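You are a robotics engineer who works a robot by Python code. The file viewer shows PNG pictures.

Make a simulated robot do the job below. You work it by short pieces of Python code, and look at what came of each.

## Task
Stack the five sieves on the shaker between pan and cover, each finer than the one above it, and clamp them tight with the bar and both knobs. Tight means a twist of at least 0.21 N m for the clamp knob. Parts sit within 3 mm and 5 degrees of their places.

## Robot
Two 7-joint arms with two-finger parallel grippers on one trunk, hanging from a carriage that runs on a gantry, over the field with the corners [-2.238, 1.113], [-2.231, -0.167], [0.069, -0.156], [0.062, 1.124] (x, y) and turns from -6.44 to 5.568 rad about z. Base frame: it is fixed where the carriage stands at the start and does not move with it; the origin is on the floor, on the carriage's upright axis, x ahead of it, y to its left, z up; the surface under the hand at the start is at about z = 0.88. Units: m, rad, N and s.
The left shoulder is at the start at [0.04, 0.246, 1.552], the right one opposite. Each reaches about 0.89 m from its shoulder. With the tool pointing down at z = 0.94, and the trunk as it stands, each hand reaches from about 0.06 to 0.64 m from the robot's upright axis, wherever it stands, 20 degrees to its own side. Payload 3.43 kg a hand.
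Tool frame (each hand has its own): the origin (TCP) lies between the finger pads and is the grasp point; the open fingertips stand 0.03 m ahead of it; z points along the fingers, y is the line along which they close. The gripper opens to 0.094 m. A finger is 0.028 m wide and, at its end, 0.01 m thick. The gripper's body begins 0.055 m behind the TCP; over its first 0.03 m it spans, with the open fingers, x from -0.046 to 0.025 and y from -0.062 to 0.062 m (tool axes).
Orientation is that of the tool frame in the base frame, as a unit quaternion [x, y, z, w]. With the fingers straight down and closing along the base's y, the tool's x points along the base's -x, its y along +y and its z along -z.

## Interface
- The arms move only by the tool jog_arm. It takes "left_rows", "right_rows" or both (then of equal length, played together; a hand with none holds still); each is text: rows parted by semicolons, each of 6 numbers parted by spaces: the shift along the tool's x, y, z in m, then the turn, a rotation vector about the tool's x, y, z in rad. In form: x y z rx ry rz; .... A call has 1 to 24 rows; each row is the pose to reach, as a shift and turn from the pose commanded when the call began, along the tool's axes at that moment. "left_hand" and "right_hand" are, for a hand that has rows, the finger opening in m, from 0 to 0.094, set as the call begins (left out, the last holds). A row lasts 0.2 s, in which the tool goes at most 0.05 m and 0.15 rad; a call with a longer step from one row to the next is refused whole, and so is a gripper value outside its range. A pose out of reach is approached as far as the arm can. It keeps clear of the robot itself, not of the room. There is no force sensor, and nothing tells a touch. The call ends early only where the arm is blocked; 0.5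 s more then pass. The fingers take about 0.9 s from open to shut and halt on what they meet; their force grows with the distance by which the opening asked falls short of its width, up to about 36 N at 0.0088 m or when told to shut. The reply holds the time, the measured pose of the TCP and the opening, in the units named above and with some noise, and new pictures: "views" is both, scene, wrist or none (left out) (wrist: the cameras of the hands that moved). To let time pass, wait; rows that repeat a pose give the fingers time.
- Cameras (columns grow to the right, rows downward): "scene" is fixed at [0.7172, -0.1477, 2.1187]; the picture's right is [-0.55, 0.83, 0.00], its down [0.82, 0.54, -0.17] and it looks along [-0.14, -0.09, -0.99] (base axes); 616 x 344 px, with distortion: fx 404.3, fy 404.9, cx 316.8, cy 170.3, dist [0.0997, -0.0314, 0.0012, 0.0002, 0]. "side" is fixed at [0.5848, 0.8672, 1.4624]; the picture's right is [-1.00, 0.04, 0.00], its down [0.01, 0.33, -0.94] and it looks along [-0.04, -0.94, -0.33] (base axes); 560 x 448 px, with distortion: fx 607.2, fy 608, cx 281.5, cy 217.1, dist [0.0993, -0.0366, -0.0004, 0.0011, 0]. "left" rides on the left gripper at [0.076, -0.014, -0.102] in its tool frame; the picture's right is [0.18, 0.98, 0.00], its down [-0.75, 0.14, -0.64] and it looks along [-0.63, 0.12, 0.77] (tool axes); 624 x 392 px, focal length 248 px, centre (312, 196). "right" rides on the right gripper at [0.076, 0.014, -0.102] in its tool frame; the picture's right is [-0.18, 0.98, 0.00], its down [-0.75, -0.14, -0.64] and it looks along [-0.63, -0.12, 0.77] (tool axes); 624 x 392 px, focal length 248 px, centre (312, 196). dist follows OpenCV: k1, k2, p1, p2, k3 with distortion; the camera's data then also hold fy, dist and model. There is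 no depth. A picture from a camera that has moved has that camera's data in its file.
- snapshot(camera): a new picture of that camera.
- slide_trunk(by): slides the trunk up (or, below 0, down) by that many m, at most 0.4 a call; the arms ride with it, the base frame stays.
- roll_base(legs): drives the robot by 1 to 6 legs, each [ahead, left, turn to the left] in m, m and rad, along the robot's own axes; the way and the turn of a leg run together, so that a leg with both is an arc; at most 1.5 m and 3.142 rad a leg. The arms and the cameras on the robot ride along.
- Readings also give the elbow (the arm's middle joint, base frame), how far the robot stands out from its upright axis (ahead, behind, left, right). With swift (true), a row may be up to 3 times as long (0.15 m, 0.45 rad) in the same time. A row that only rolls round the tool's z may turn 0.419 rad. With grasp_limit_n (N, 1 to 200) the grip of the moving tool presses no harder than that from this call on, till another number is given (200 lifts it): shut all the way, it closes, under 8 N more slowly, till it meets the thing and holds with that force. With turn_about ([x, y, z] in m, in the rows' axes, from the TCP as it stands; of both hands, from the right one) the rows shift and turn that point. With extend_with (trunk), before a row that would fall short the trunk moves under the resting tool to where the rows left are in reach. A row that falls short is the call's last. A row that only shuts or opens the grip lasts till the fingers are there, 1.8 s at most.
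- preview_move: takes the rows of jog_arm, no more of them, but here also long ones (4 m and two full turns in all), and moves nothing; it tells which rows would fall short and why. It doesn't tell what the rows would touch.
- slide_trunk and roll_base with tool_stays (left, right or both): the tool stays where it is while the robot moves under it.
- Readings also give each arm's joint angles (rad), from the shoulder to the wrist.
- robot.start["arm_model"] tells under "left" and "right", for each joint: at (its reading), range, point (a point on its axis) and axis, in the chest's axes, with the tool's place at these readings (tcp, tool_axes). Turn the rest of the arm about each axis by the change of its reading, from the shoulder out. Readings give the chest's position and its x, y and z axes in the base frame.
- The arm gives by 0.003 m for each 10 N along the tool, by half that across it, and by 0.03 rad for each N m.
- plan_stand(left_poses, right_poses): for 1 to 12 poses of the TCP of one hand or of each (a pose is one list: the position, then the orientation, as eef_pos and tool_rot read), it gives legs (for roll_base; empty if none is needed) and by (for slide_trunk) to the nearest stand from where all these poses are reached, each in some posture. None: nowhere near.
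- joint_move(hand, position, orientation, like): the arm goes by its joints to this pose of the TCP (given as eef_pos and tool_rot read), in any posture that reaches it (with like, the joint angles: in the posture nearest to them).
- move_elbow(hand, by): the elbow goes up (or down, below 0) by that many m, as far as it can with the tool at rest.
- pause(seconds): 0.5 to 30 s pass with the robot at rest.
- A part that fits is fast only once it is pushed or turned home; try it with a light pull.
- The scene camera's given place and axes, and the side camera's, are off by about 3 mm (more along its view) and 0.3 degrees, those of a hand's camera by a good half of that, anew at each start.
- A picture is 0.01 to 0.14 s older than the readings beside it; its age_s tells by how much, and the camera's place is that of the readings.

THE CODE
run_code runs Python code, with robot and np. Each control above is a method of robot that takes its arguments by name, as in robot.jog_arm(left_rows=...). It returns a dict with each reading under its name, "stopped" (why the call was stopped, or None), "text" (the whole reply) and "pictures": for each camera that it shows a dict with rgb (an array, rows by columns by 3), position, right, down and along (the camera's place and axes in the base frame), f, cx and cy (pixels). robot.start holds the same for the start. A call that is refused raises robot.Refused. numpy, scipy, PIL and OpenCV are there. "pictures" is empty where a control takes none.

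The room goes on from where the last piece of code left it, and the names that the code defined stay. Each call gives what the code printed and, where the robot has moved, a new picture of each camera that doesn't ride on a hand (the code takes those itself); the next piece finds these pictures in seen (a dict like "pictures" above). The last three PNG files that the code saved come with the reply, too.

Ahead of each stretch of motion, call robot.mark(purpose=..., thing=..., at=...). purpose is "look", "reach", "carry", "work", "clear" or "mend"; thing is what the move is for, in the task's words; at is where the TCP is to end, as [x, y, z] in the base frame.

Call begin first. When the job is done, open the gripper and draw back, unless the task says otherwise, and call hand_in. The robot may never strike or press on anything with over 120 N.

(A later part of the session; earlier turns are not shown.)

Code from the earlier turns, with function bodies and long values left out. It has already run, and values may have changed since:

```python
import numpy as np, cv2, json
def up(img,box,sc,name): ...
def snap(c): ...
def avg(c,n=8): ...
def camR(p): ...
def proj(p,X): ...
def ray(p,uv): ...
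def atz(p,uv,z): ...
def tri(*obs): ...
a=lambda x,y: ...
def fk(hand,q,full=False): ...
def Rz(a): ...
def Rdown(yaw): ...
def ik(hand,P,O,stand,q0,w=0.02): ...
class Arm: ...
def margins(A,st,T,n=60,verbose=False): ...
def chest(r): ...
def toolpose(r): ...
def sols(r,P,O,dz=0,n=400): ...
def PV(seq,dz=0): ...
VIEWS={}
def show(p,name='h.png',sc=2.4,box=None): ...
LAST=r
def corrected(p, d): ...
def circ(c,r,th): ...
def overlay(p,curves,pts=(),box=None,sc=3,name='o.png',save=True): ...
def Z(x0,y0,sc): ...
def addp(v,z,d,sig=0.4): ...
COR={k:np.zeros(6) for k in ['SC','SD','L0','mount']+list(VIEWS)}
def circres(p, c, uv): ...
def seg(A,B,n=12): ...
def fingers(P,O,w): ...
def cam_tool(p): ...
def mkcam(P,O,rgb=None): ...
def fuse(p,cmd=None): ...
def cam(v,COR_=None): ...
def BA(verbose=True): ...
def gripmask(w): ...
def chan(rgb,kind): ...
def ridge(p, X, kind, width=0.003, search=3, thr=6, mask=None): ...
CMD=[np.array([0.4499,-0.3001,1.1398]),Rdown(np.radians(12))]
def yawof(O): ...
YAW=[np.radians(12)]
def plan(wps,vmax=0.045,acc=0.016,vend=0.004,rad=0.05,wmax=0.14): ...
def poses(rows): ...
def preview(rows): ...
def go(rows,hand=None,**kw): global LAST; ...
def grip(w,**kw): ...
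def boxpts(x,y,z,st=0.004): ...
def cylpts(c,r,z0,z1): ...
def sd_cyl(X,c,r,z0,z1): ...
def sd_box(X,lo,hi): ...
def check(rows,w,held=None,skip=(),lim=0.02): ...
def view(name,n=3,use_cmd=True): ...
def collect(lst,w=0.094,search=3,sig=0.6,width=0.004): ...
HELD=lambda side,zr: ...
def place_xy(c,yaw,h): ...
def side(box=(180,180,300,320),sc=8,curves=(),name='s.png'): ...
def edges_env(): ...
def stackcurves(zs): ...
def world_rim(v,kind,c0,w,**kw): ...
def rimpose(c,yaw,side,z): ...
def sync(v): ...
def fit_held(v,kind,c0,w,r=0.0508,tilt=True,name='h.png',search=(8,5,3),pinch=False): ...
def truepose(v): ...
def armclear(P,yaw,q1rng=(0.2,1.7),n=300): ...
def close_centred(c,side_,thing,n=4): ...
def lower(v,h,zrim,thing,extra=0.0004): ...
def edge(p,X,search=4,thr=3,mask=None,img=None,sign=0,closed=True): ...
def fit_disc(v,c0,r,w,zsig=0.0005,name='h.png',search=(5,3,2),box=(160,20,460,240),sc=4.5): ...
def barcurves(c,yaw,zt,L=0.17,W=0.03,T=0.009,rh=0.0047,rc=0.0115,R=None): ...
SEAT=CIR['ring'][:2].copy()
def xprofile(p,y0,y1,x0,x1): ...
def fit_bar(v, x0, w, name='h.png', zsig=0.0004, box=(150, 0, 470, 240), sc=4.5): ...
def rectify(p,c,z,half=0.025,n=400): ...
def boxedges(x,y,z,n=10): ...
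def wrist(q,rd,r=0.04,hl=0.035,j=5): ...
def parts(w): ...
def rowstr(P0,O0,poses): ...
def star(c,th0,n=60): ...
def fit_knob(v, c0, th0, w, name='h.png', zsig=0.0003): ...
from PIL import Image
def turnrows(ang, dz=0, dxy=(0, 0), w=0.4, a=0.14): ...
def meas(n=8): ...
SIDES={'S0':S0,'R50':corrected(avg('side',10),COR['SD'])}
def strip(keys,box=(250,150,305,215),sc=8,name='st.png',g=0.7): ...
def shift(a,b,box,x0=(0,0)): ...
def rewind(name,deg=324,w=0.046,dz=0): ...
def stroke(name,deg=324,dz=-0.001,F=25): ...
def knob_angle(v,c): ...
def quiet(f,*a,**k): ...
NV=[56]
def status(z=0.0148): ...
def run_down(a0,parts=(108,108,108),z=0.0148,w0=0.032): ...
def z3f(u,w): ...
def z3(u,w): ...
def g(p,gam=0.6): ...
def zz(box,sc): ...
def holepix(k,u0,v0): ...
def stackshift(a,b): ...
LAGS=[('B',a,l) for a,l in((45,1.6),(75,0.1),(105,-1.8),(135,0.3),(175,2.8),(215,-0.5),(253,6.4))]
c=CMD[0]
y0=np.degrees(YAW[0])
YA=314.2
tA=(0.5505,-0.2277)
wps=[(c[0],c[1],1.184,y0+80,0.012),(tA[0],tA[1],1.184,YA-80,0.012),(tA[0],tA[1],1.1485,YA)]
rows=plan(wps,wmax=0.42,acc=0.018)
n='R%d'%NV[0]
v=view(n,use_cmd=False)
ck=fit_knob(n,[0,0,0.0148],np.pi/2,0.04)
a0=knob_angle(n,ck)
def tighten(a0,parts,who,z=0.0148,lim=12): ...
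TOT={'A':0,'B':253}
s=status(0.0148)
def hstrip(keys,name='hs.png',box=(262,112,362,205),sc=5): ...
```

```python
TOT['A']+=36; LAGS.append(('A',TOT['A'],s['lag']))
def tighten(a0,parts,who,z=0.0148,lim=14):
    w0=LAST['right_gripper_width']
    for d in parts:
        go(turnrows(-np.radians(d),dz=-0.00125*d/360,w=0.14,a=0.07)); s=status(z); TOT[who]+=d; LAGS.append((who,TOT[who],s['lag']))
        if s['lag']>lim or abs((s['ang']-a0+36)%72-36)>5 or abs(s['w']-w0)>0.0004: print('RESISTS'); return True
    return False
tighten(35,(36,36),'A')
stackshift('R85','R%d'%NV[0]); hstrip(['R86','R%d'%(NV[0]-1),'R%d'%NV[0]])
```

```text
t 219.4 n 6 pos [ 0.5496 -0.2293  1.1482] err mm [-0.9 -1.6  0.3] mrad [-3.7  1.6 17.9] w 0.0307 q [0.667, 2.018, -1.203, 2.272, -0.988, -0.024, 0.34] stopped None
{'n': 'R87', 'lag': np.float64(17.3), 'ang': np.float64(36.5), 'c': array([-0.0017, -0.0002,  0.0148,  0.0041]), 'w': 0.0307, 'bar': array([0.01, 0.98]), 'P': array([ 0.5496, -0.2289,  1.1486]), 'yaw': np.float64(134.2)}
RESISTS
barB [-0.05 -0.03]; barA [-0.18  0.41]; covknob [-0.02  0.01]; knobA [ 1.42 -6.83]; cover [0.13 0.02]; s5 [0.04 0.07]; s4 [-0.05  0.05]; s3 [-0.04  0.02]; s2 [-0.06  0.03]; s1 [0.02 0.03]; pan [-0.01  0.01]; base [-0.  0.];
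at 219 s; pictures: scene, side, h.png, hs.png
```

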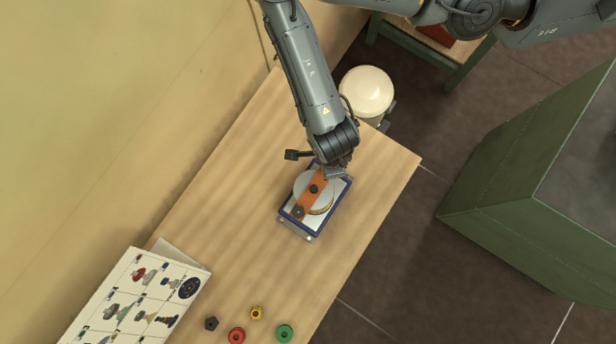

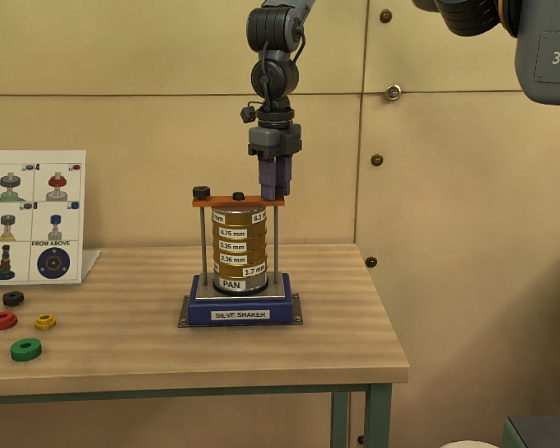

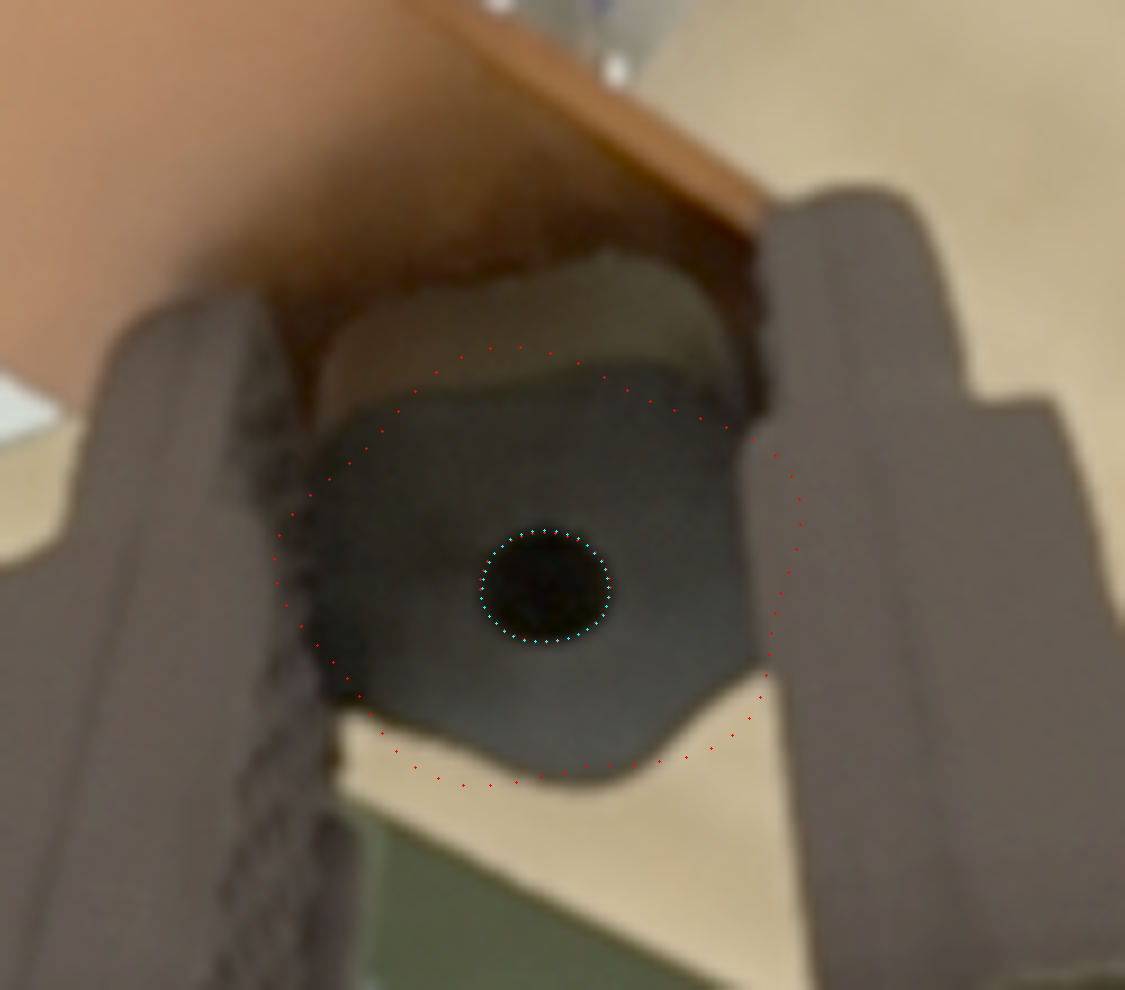

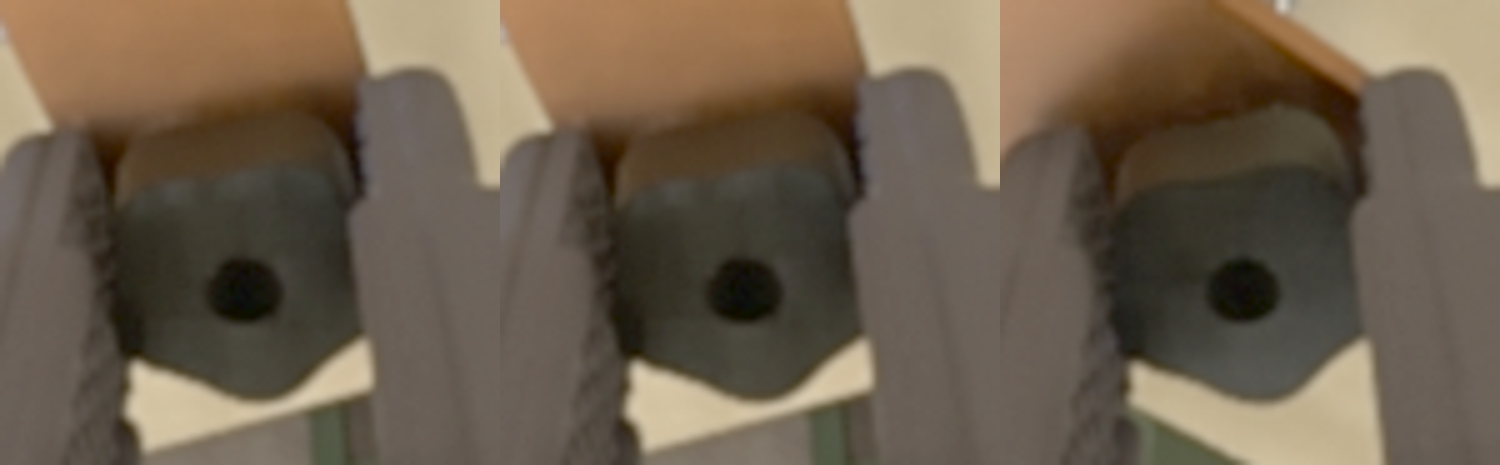

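```python
c=CMD[0]; y0=np.degrees(YAW[0]); YB2=172.8; tB=(0.6897,-0.2281)
wps=[(c[0],c[1],1.182,y0+4,0.012),(tB[0],tB[1],1.182,YB2-2,0.012),(tB[0],tB[1],1.1478,YB2)]
rows=plan(wps); check(rows,0.052); print(preview(rows)); print(np.c_[rows[:,:3].round(4),np.degrees(rows[:,3]).round()])
robot.mark(purpose='clear',thing='clamp knob',at=[float(c[0]),float(c[1]),1.182])
grip(0.052); s=status(0.0148)
```

```text
10 rows; ['fingers-stack 13.9mm @0.0', 'fingers-bar 4.9mm @0.0', 'fingers-knobA 7.4mm @1.6', 'fingers-knobB 9.1mm @10.0']
every row is in reach
[[  0.5505  -0.2277   1.1579 135.    ]
 [  0.552   -0.2277   1.177  138.    ]
 [  0.5667  -0.2277   1.182  142.    ]
 [  0.5947  -0.2278   1.182  149.    ]
 [  0.6271  -0.2279   1.182  156.    ]
 [  0.6572  -0.228    1.182  163.    ]
 [  0.6797  -0.2281   1.1819 168.    ]
 [  0.6896  -0.2281   1.1725 171.    ]
 [  0.6897  -0.2281   1.1559 172.    ]
 [  0.6897  -0.2281   1.1478 173.    ]]
t 220.1 n 1 pos [ 0.5498 -0.2292  1.1482] err mm [-0.7 -1.5  0.3] mrad [-3.7  1.6  0.1] w 0.0517 q [0.668, 2.018, -1.203, 2.272, -0.988, -0.024, 0.356] stopped None
{'n': 'R88', 'lag': np.float64(-1.0), 'ang': np.float64(35.0), 'c': array([-0.0016,  0.0001,  0.0148,  0.004 ]), 'w': 0.0517, 'bar': array([0.  , 0.97]), 'P': array([ 0.5499, -0.2287,  1.1483]), 'yaw': np.float64(134.2)}
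at 220 s; pictures: scene, side, h.png
```

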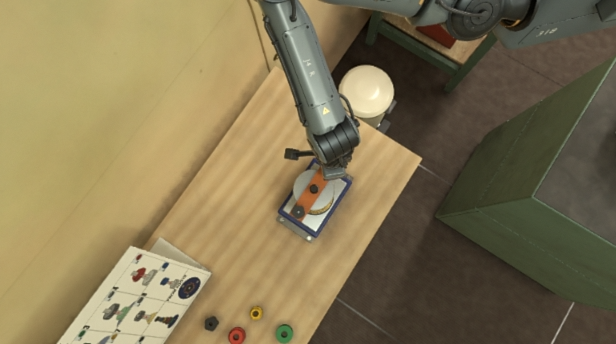

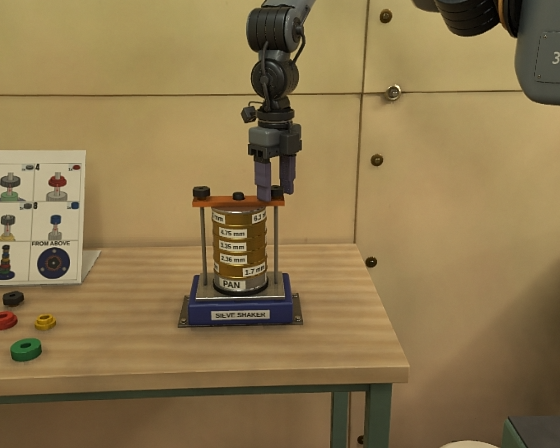

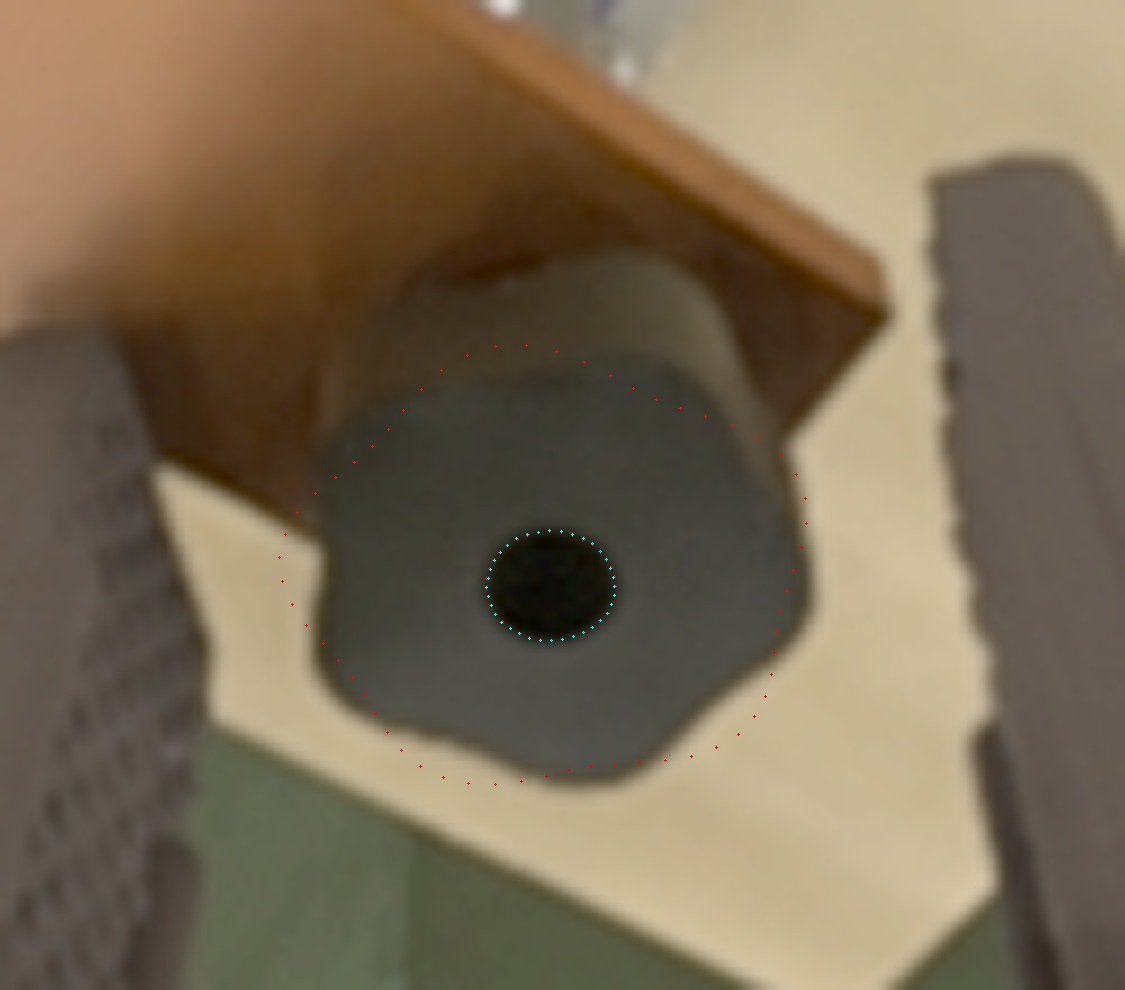

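```python
robot.mark(purpose='reach',thing='second clamp knob',at=[0.6894,-0.228,1.148])
go(rows)
s=status(0.0146); a0=s['ang']
```

```text
t 222.6 n 10 pos [ 0.6893 -0.2292  1.1493] err mm [-0.4 -1.1  1.5] mrad [ 2.2  3.9 -0.4] w 0.0517 q [0.529, 1.766, -0.895, 1.745, -1.192, 0.11, -0.574] stopped None
{'n': 'R89', 'lag': np.float64(0.1), 'ang': np.float64(36.5), 'c': array([-0.0001, -0.0021,  0.0146,  0.004 ]), 'w': 0.0517, 'bar': array([0.03, 0.86]), 'P': array([ 0.6889, -0.2295,  1.1496]), 'yaw': np.float64(172.8)}
at 223 s; pictures: scene, side, h.png
```

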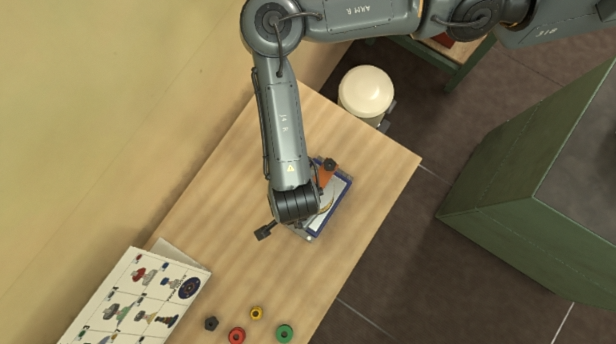

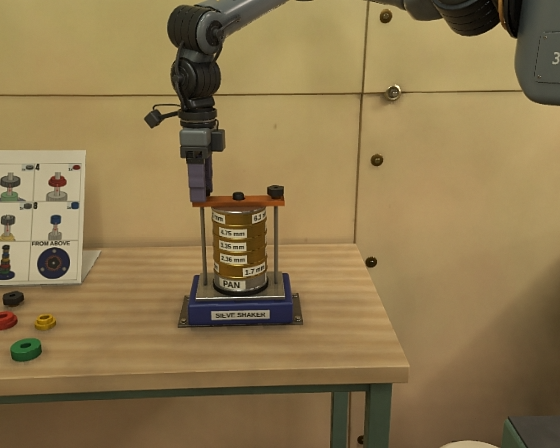

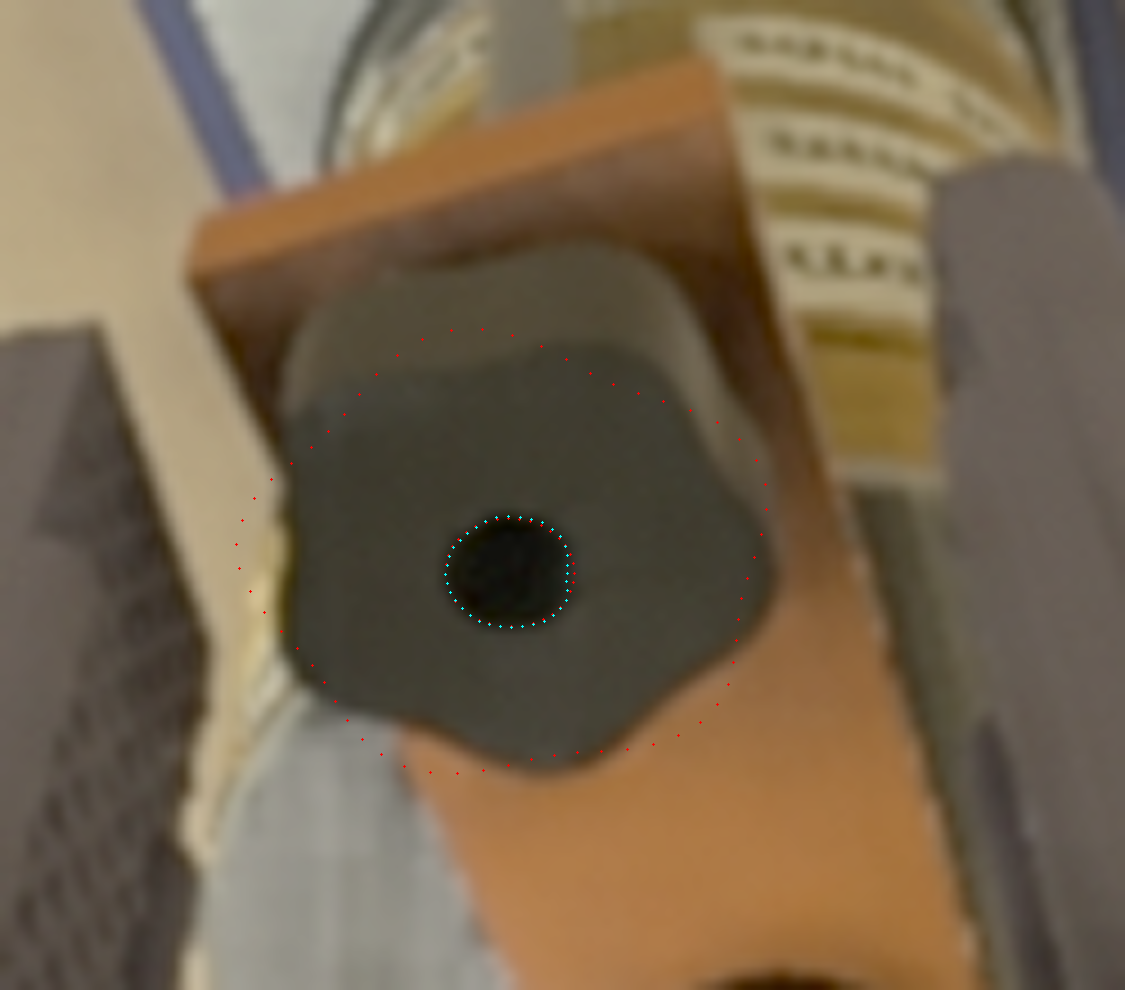

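```python
robot.mark(purpose='work',thing='second clamp knob',at=[0.6894,-0.228,1.148])
grip(0.0,grasp_limit_n=25)
tighten(36,(24,24,24,24),'B',z=0.0146,lim=14.5)
stackshift('R88','R%d'%NV[0]); hstrip(['R89','R%d'%(NV[0]-1),'R%d'%NV[0]])
```

```text
t 224.9 n 1 pos [ 0.6889 -0.2267  1.1482] err mm [-0.8  1.4  0.4] mrad [ 3.9 -2.2  1.6] w 0.0306 q [0.529, 1.766, -0.895, 1.747, -1.189, 0.106, -0.574] stopped None
t 226.1 n 4 pos [ 0.6889 -0.2266  1.1481] err mm [-0.8  1.5  0.4] mrad [ 1.4 -2.5  8. ] w 0.0306 q [0.552, 1.761, -0.909, 1.749, -1.196, 0.099, -0.161] stopped None
{'n': 'R90', 'lag': np.float64(7.5), 'ang': np.float64(37.0), 'c': array([ 0.0001, -0.0001,  0.0146,  0.0041]), 'w': 0.0306, 'bar': array([0.09, 1.08]), 'P': array([ 0.6888, -0.2278,  1.149 ]), 'yaw': np.float64(148.8)}
t 227.3 n 4 pos [ 0.6893 -0.227   1.1478] err mm [-0.4  1.1  0.2] mrad [2.7 0.8 9.3] w 0.0317 q [0.571, 1.758, -0.925, 1.745, -1.203, 0.096, 0.255] stopped None
{'n': 'R91', 'lag': np.float64(9.1), 'ang': np.float64(16.0), 'c': array([-0.0008, -0.0001,  0.0146,  0.0039]), 'w': 0.0317, 'bar': array([0.05, 1.17]), 'P': array([ 0.6893, -0.2273,  1.1489]), 'yaw': np.float64(124.8)}
RESISTS
barB [0.04 0.29]; barA [-0.    0.08]; covknob [-0.17  0.02]; knobA [-5.76 -0.57]; cover [-0.1   0.03]; s5 [-0.05  0.01]; s4 [0.03 0.01]; s3 [-0.01  0.  ]; s2 [0.01 0.01]; s1 [-0.02 -0.  ]; pan [0.03 0.01]; base [-0.  0.];
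at 227 s; pictures: scene, side, h.png, hs.png
```

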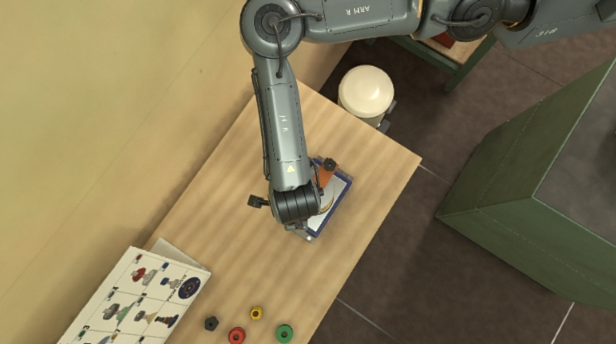

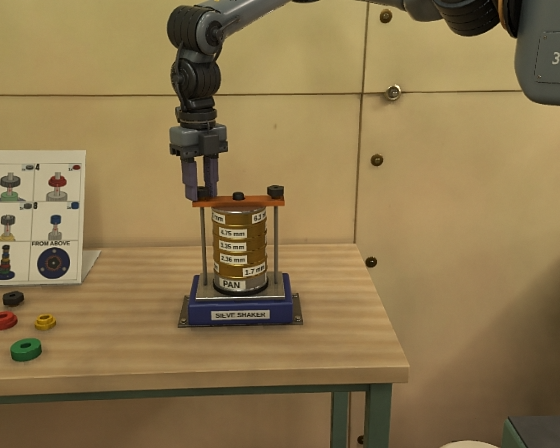

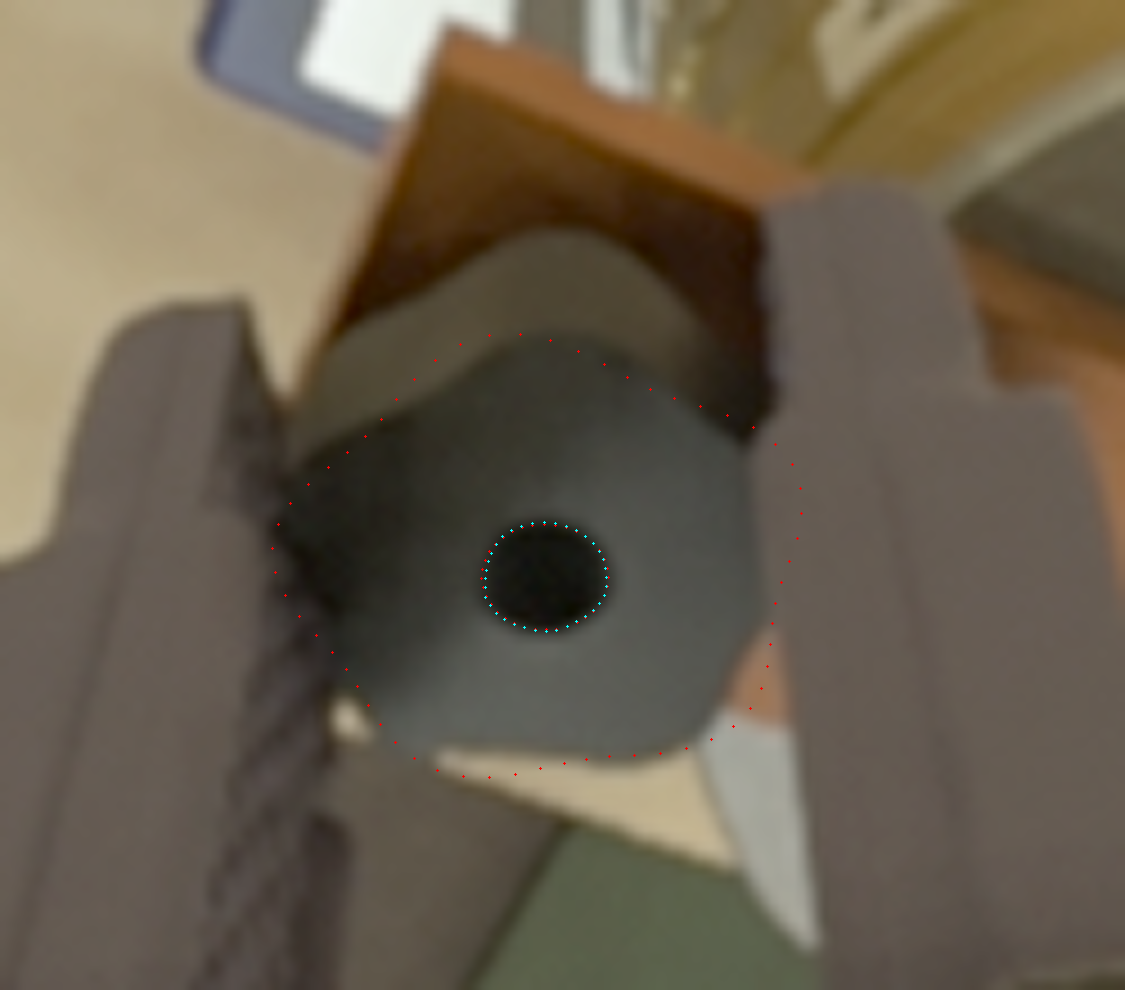

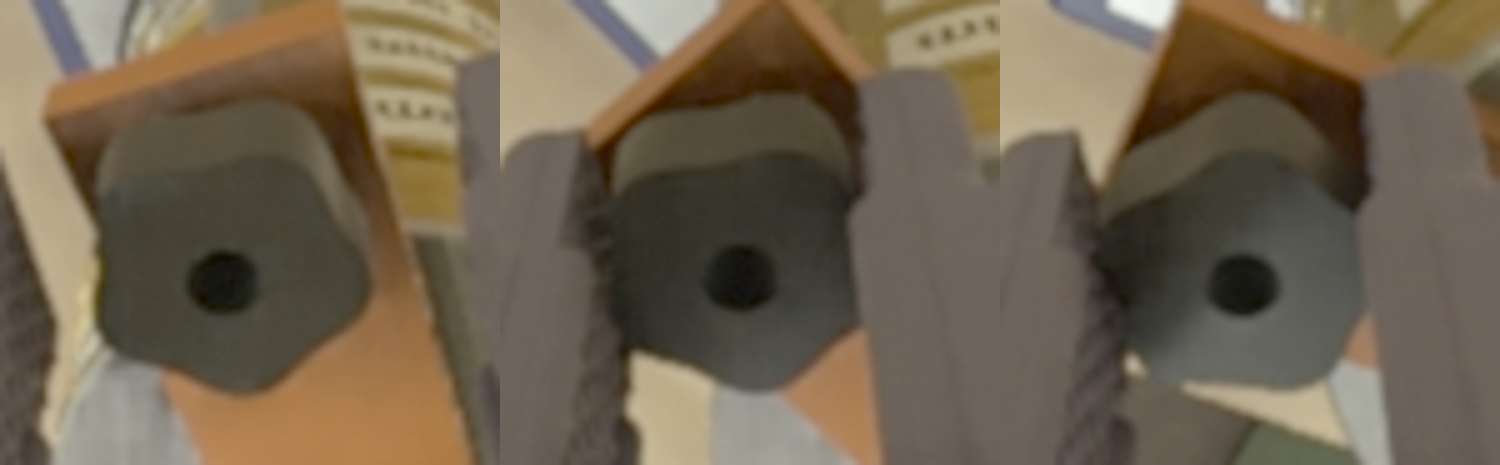

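```python
TOT['B']-=21
go(turnrows(-np.radians(26),dz=-0.0001,w=0.10,a=0.035),hand=0.0,grasp_limit_n=36); s=status(0.0146)
stackshift('R88','R%d'%NV[0]); hstrip(['R90','R%d'%(NV[0]-1),'R%d'%NV[0]])
```

```text
t 229.0 n 7 pos [ 0.6892 -0.2272  1.1477] err mm [-0.5  0.9  0.2] mrad [ 0.   0.  17.7] w 0.0315 q [0.59, 1.752, -0.937, 1.742, -1.213, 0.091, 0.696] stopped None
{'n': 'R92', 'lag': np.float64(17.5), 'ang': np.float64(62.50000000000001), 'c': array([-0.0009, -0.0001,  0.0146,  0.0039]), 'w': 0.0315, 'bar': array([0.07, 1.11]), 'P': array([ 0.6897, -0.228 ,  1.1487]), 'yaw': np.float64(98.8)}
barB [0.07 0.23]; barA [0.01 0.08]; covknob [-0.16  0.02]; knobA [-5.77 -0.6 ]; cover [-0.1   0.03]; s5 [-0.04  0.02]; s4 [0.03 0.01]; s3 [-0. -0.]; s2 [0.01 0.01]; s1 [-0.01 -0.  ]; pan [0.03 0.01]; base [-0.01  0.  ];
at 229 s; pictures: scene, side, h.png, hs.png
```

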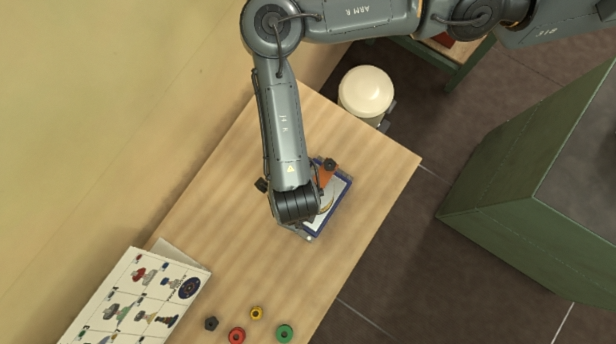

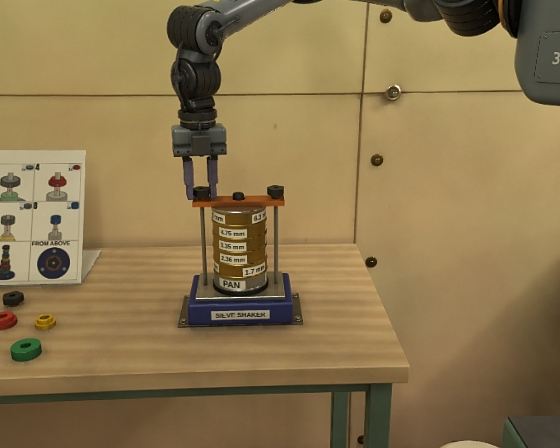

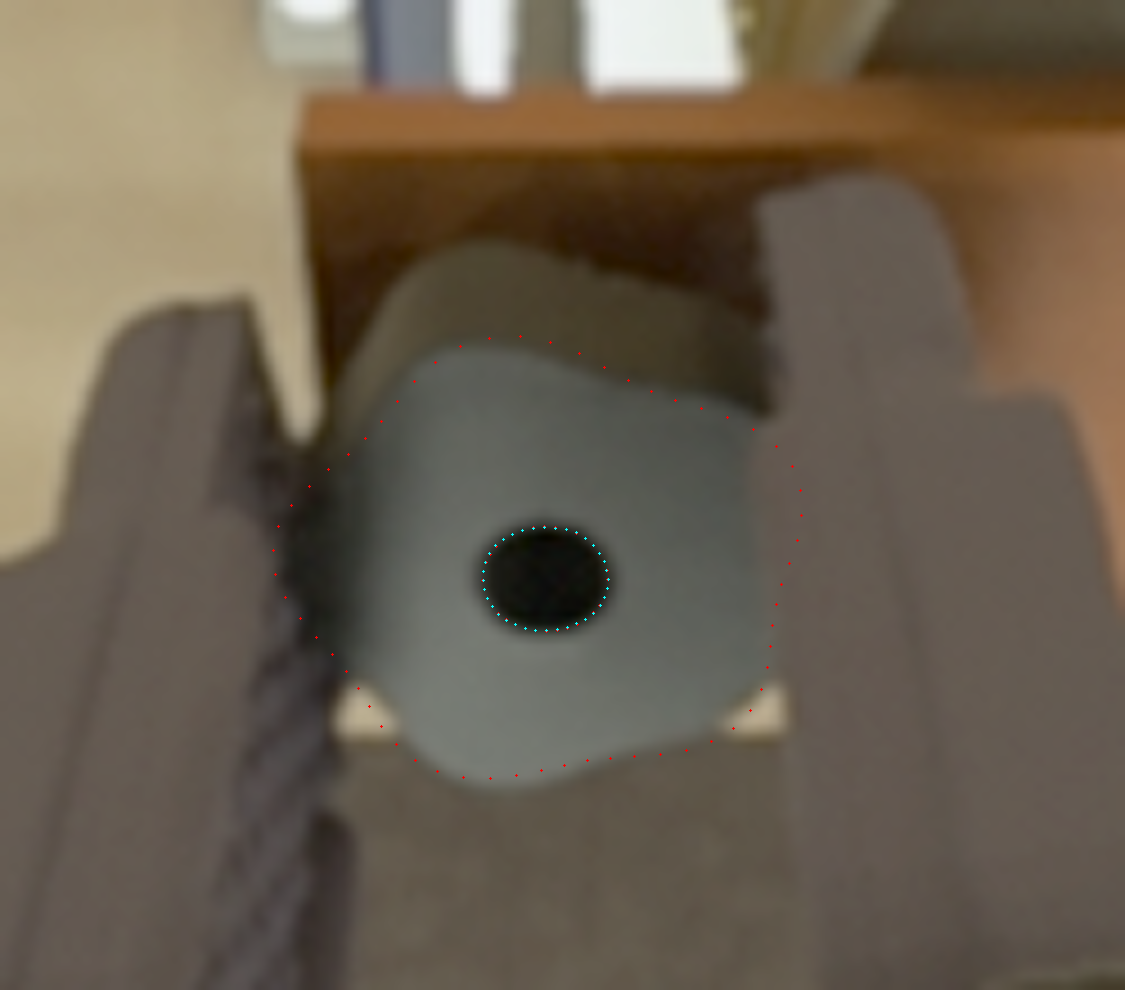

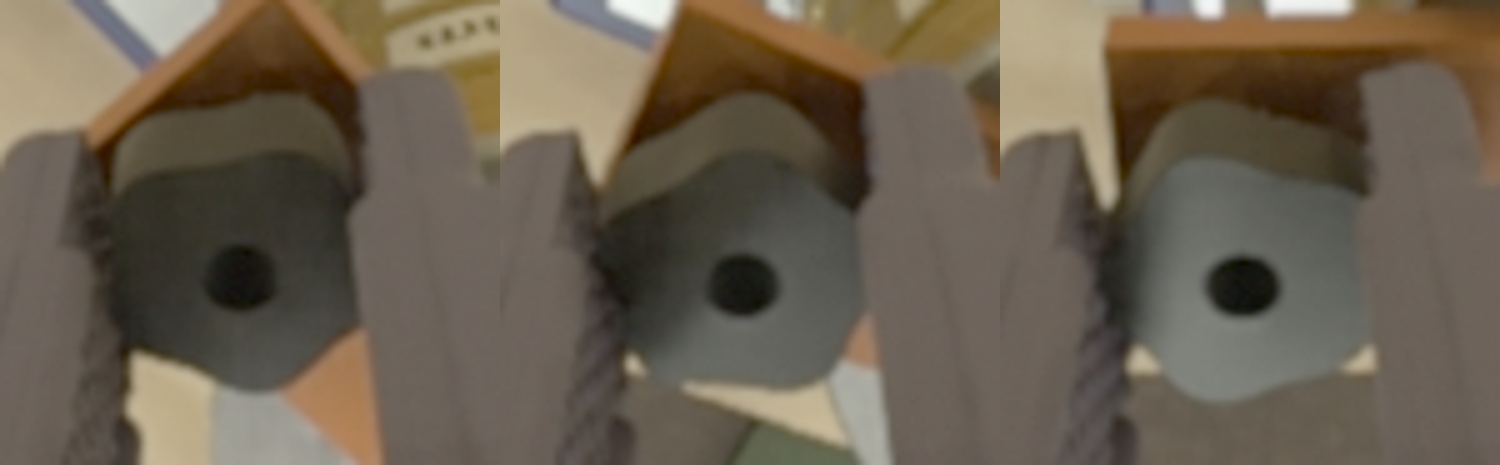

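```python
c=CMD[0]; y0=np.degrees(YAW[0]); YA2=135.2; tA=(0.5502,-0.2275)
wps=[(c[0],c[1],1.182,y0+4,0.012),(tA[0],tA[1],1.182,YA2-2,0.012),(tA[0],tA[1],1.1478,YA2)]
rows=plan(wps); check(rows,0.052); print(preview(rows))
robot.mark(purpose='clear',thing='second clamp knob',at=[float(c[0]),float(c[1]),1.182])
grip(0.052); s=status(0.0146)
SIDES['Brel']=corrected(avg('side',12),COR['SD'])
for k in('R74','R84','R88','Brel'): print(k,'barB',(shift('S0old',k,(190,203,212,210))/0.535).round(2),'barA',(shift('S0old',k,(268,202,288,210))/0.535).round(2))
print(holepix('Brel',201,188),holepix('Brel',275.7,187.2))
strip(['R74','Brel'],box=(185,175,295,305),sc=7)
```

```text
10 rows; ['fingers-stack 13.5mm @0.0', 'fingers-bar 4.5mm @0.0', 'fingers-knobA 8.1mm @10.0', 'fingers-knobB 8.9mm @1.6']
every row is in reach
t 229.7 n 1 pos [ 0.6892 -0.2272  1.1477] err mm [-0.5  0.9  0.2] mrad [ 1.5 -1.3  2.1] w 0.0524 q [0.592, 1.752, -0.937, 1.742, -1.213, 0.091, 0.712] stopped None
{'n': 'R93', 'lag': np.float64(1.0), 'ang': np.float64(62.0), 'c': array([-0.001 ,  0.    ,  0.0146,  0.0039]), 'w': 0.0524, 'bar': array([0.09, 1.07]), 'P': array([ 0.6889, -0.2281,  1.1492]), 'yaw': np.float64(98.8)}
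R74 barB [ 0.03 -0.31] barA [-0.02  0.18]
R84 barB [0.1  0.77] barA [-0.01  0.07]
R88 barB [0.04 0.65] barA [-0.06  0.63]
Brel barB [0.14 0.78] barA [-0.08  0.58]
[200.6549 187.734 ] [275.4949 187.006 ]
at 230 s; pictures: scene, side, h.png, st.png
```

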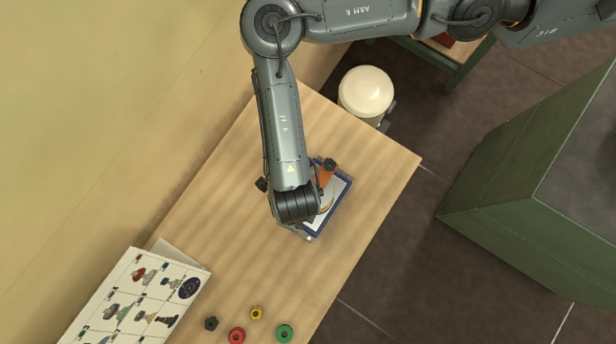

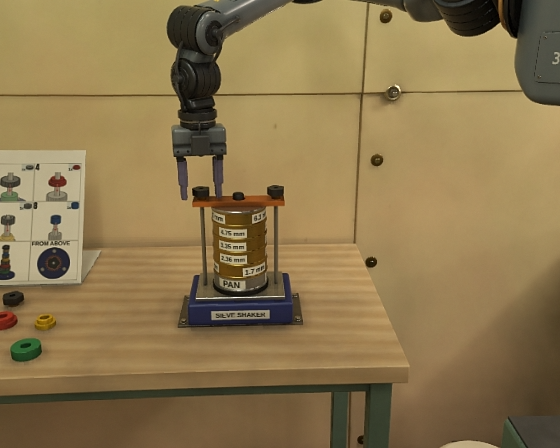

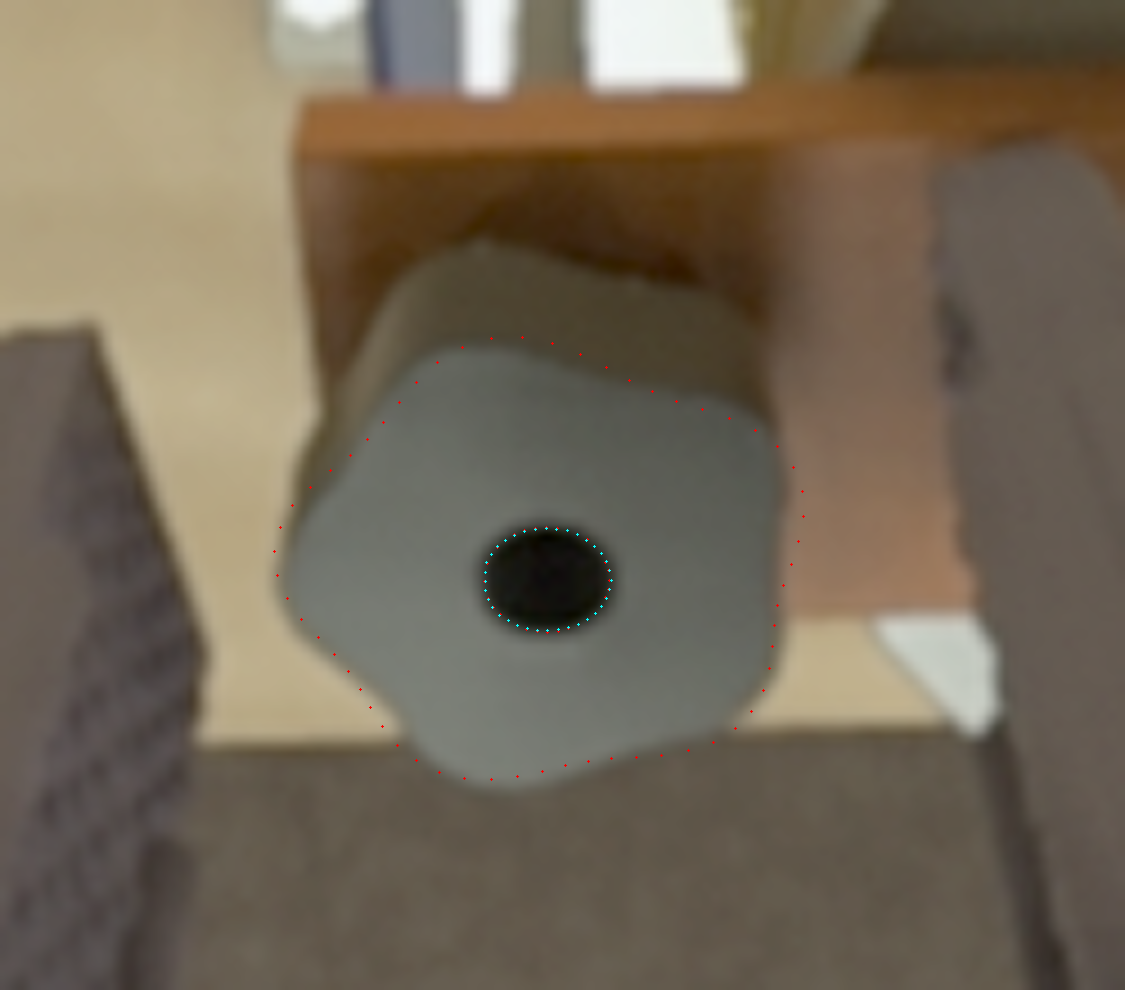

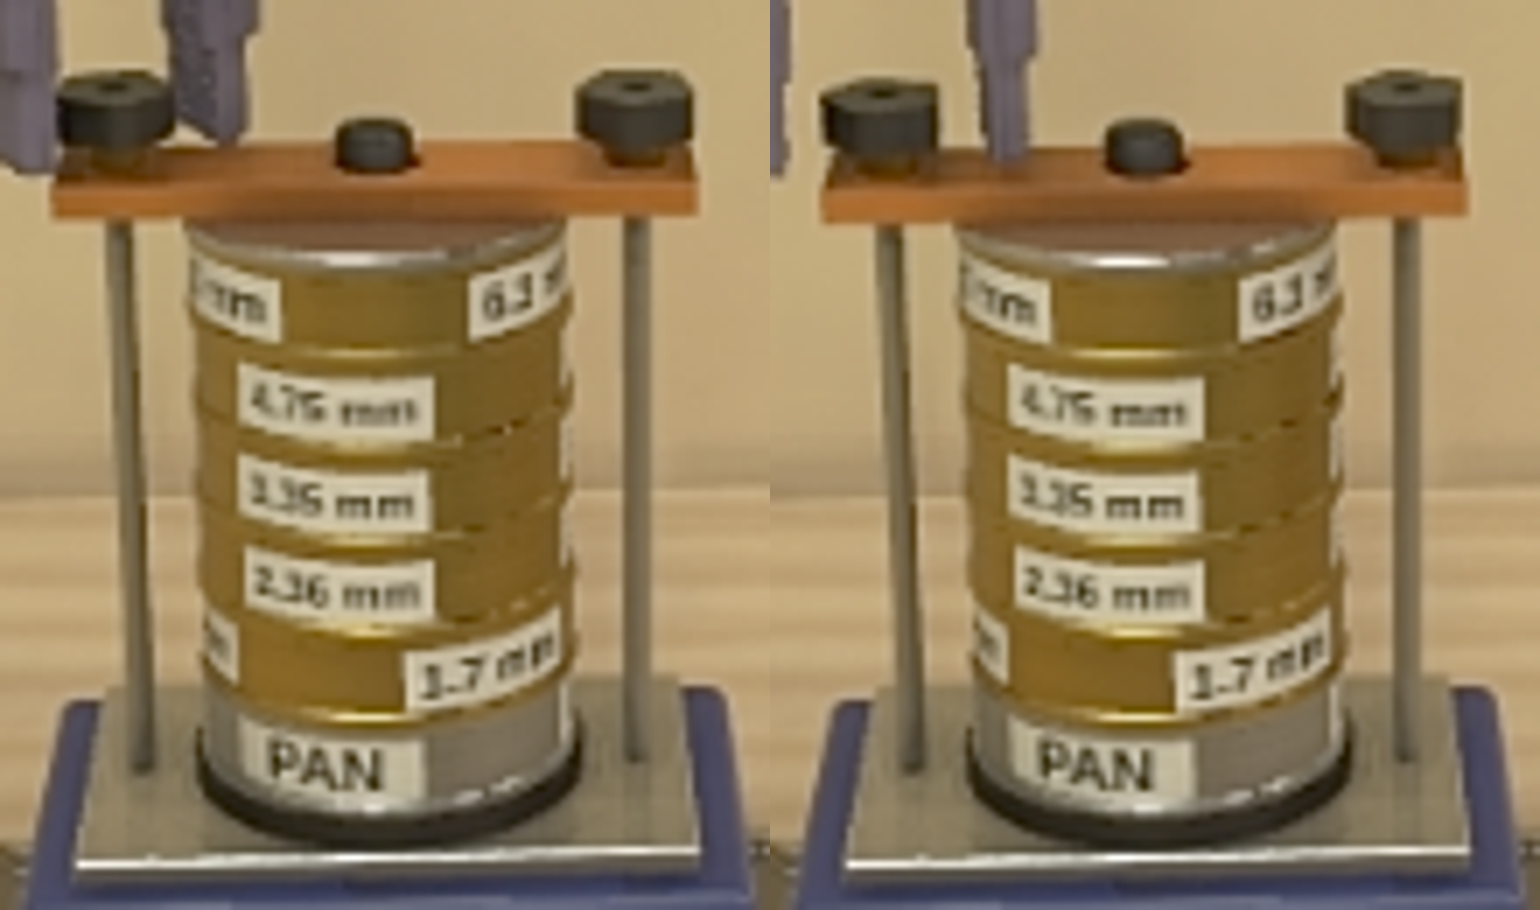

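```python
robot.mark(purpose='reach',thing='clamp knob',at=[0.5495,-0.2284,1.148])
go(rows)
s=status(0.0148); a0=s['ang']
if abs(s['c'][1])<0.004 and abs(s['c'][0])<0.004:
    robot.mark(purpose='work',thing='clamp knob',at=[0.5495,-0.2284,1.148])
    grip(0.0,grasp_limit_n=36)
    go(turnrows(-np.radians(24),dz=-0.0001,w=0.10,a=0.035)); s=status(0.0148)
    stackshift('Brel','R%d'%NV[0]); hstrip(['R%d'%(NV[0]-1),'R%d'%NV[0]])
```

```text
t 232.0 n 10 pos [ 0.5474 -0.227   1.1494] err mm [-2.8  0.5  1.6] mrad [0.  0.  0.5] w 0.0524 q [0.665, 2.018, -1.206, 2.279, -0.979, -0.028, 0.34] stopped None
{'n': 'R94', 'lag': np.float64(0.8), 'ang': np.float64(35.5), 'c': array([ 0.0017, -0.0008,  0.0148,  0.004 ]), 'w': 0.0524, 'bar': array([0.05, 1.05]), 'P': array([ 0.5472, -0.2276,  1.1496]), 'yaw': np.float64(135.2)}
t 233.0 n 1 pos [ 0.5478 -0.2266  1.1494] err mm [-2.4  0.9  1.6] mrad [0.  0.  0.5] w 0.0303 q [0.665, 2.018, -1.204, 2.279, -0.979, -0.03, 0.34] stopped None
t 234.7 n 7 pos [ 0.5495 -0.2281  1.1488] err mm [-0.7 -0.6  1.1] mrad [-3.9 -2.2  7. ] w 0.0318 q [0.679, 2.011, -1.213, 2.274, -0.991, -0.033, 0.752] stopped None
{'n': 'R95', 'lag': np.float64(7.5), 'ang': np.float64(13.0), 'c': array([-0.0003, -0.0001,  0.0148,  0.0039]), 'w': 0.0318, 'bar': array([0.  , 1.05]), 'P': array([ 0.5488, -0.2284,  1.1493]), 'yaw': np.float64(111.2)}
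barB [-0.08 -0.04]; barA [0.07 0.05]; covknob [0.1  0.01]; knobA [1.55 0.32]; cover [ 0.04 -0.  ]; s5 [0.   0.03]; s4 [-0.04 -0.  ]; s3 [-0.03  0.  ]; s2 [-0.01  0.01]; s1 [0.01 0.01]; pan [-0.01  0.  ]; base [-0.  0.];
at 235 s; pictures: scene, side, h.png, hs.png
```

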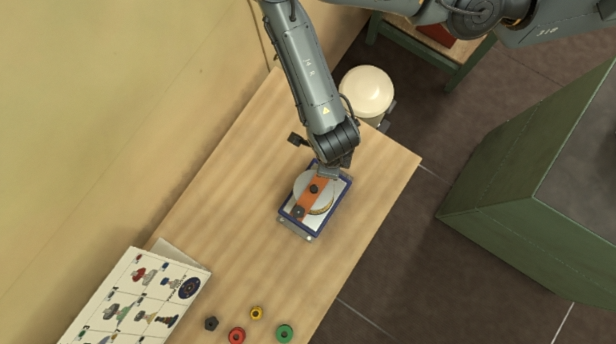

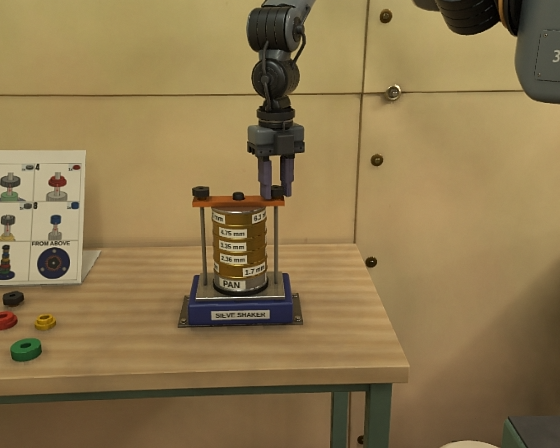

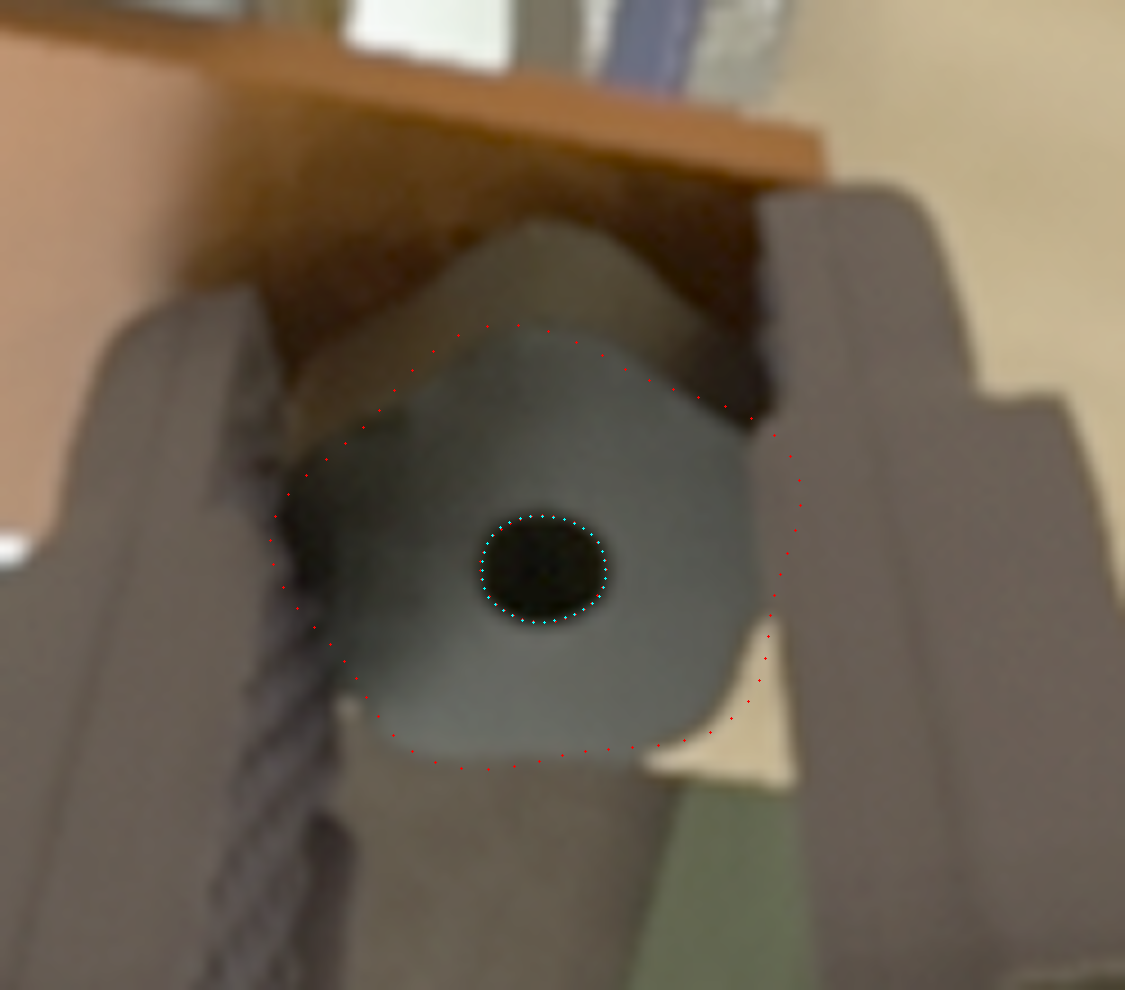

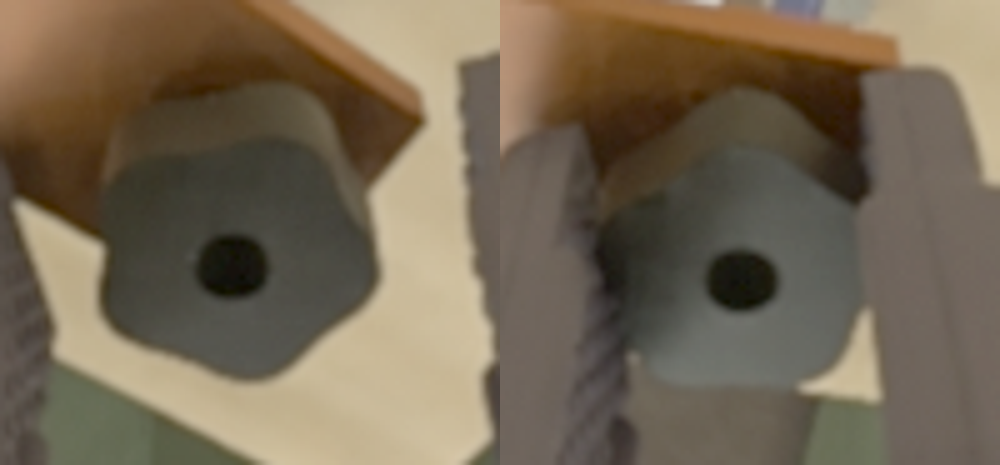

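```python
c=CMD[0]; y0=np.degrees(YAW[0])
wps=[(c[0],c[1],1.205,y0,0.025),(0.47,-0.19,1.255,y0)]
rows=plan(wps); check(rows,0.056); pv=preview(rows); print(pv)
if pv.startswith('every row'):
    robot.mark(purpose='clear',thing='clamp knob',at=[0.47,-0.19,1.255])
    grip(0.056); go(rows)
    NV[0]+=1; n='R%d'%NV[0]; v=view(n,use_cmd=False); SIDES['end']=corrected(avg('side',12),COR['SD'])
    stackshift('Brel','end')
    TH=np.linspace(0,2*np.pi,72)
    overlay(g(SIDES['end'],0.8),[circ([SEAT[0],SEAT[1],1.104],0.052,TH)],box=(170,170,310,335),sc=6,name='s.png')
    Image.fromarray(v['rgb']).resize((1248,784),Image.LANCZOS).save('w0.png')
    sc_=avg('scene',8); Image.fromarray(sc_['rgb']).crop((110,60,440,344)).resize((1320,1136),Image.LANCZOS).save('sc.png')
```

```text
7 rows; ['fingers-stack 13.7mm @0.0', 'fingers-coverknob 17.8mm @0.0', 'fingers-bar 4.7mm @0.0', 'fingers-knobA 10.2mm @0.0']
right hand would fall short: row 5, 6, 7 (row 5: joint 4, 5 at its end (1 is at the shoulder); short by 0.017 m and 0.0 rad; the last pose is in reach with the trunk moved by 0.15 m; with extend_with the robot looks for a place from which the rows are in reach)
at 235 s; pictures: scene, side
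```

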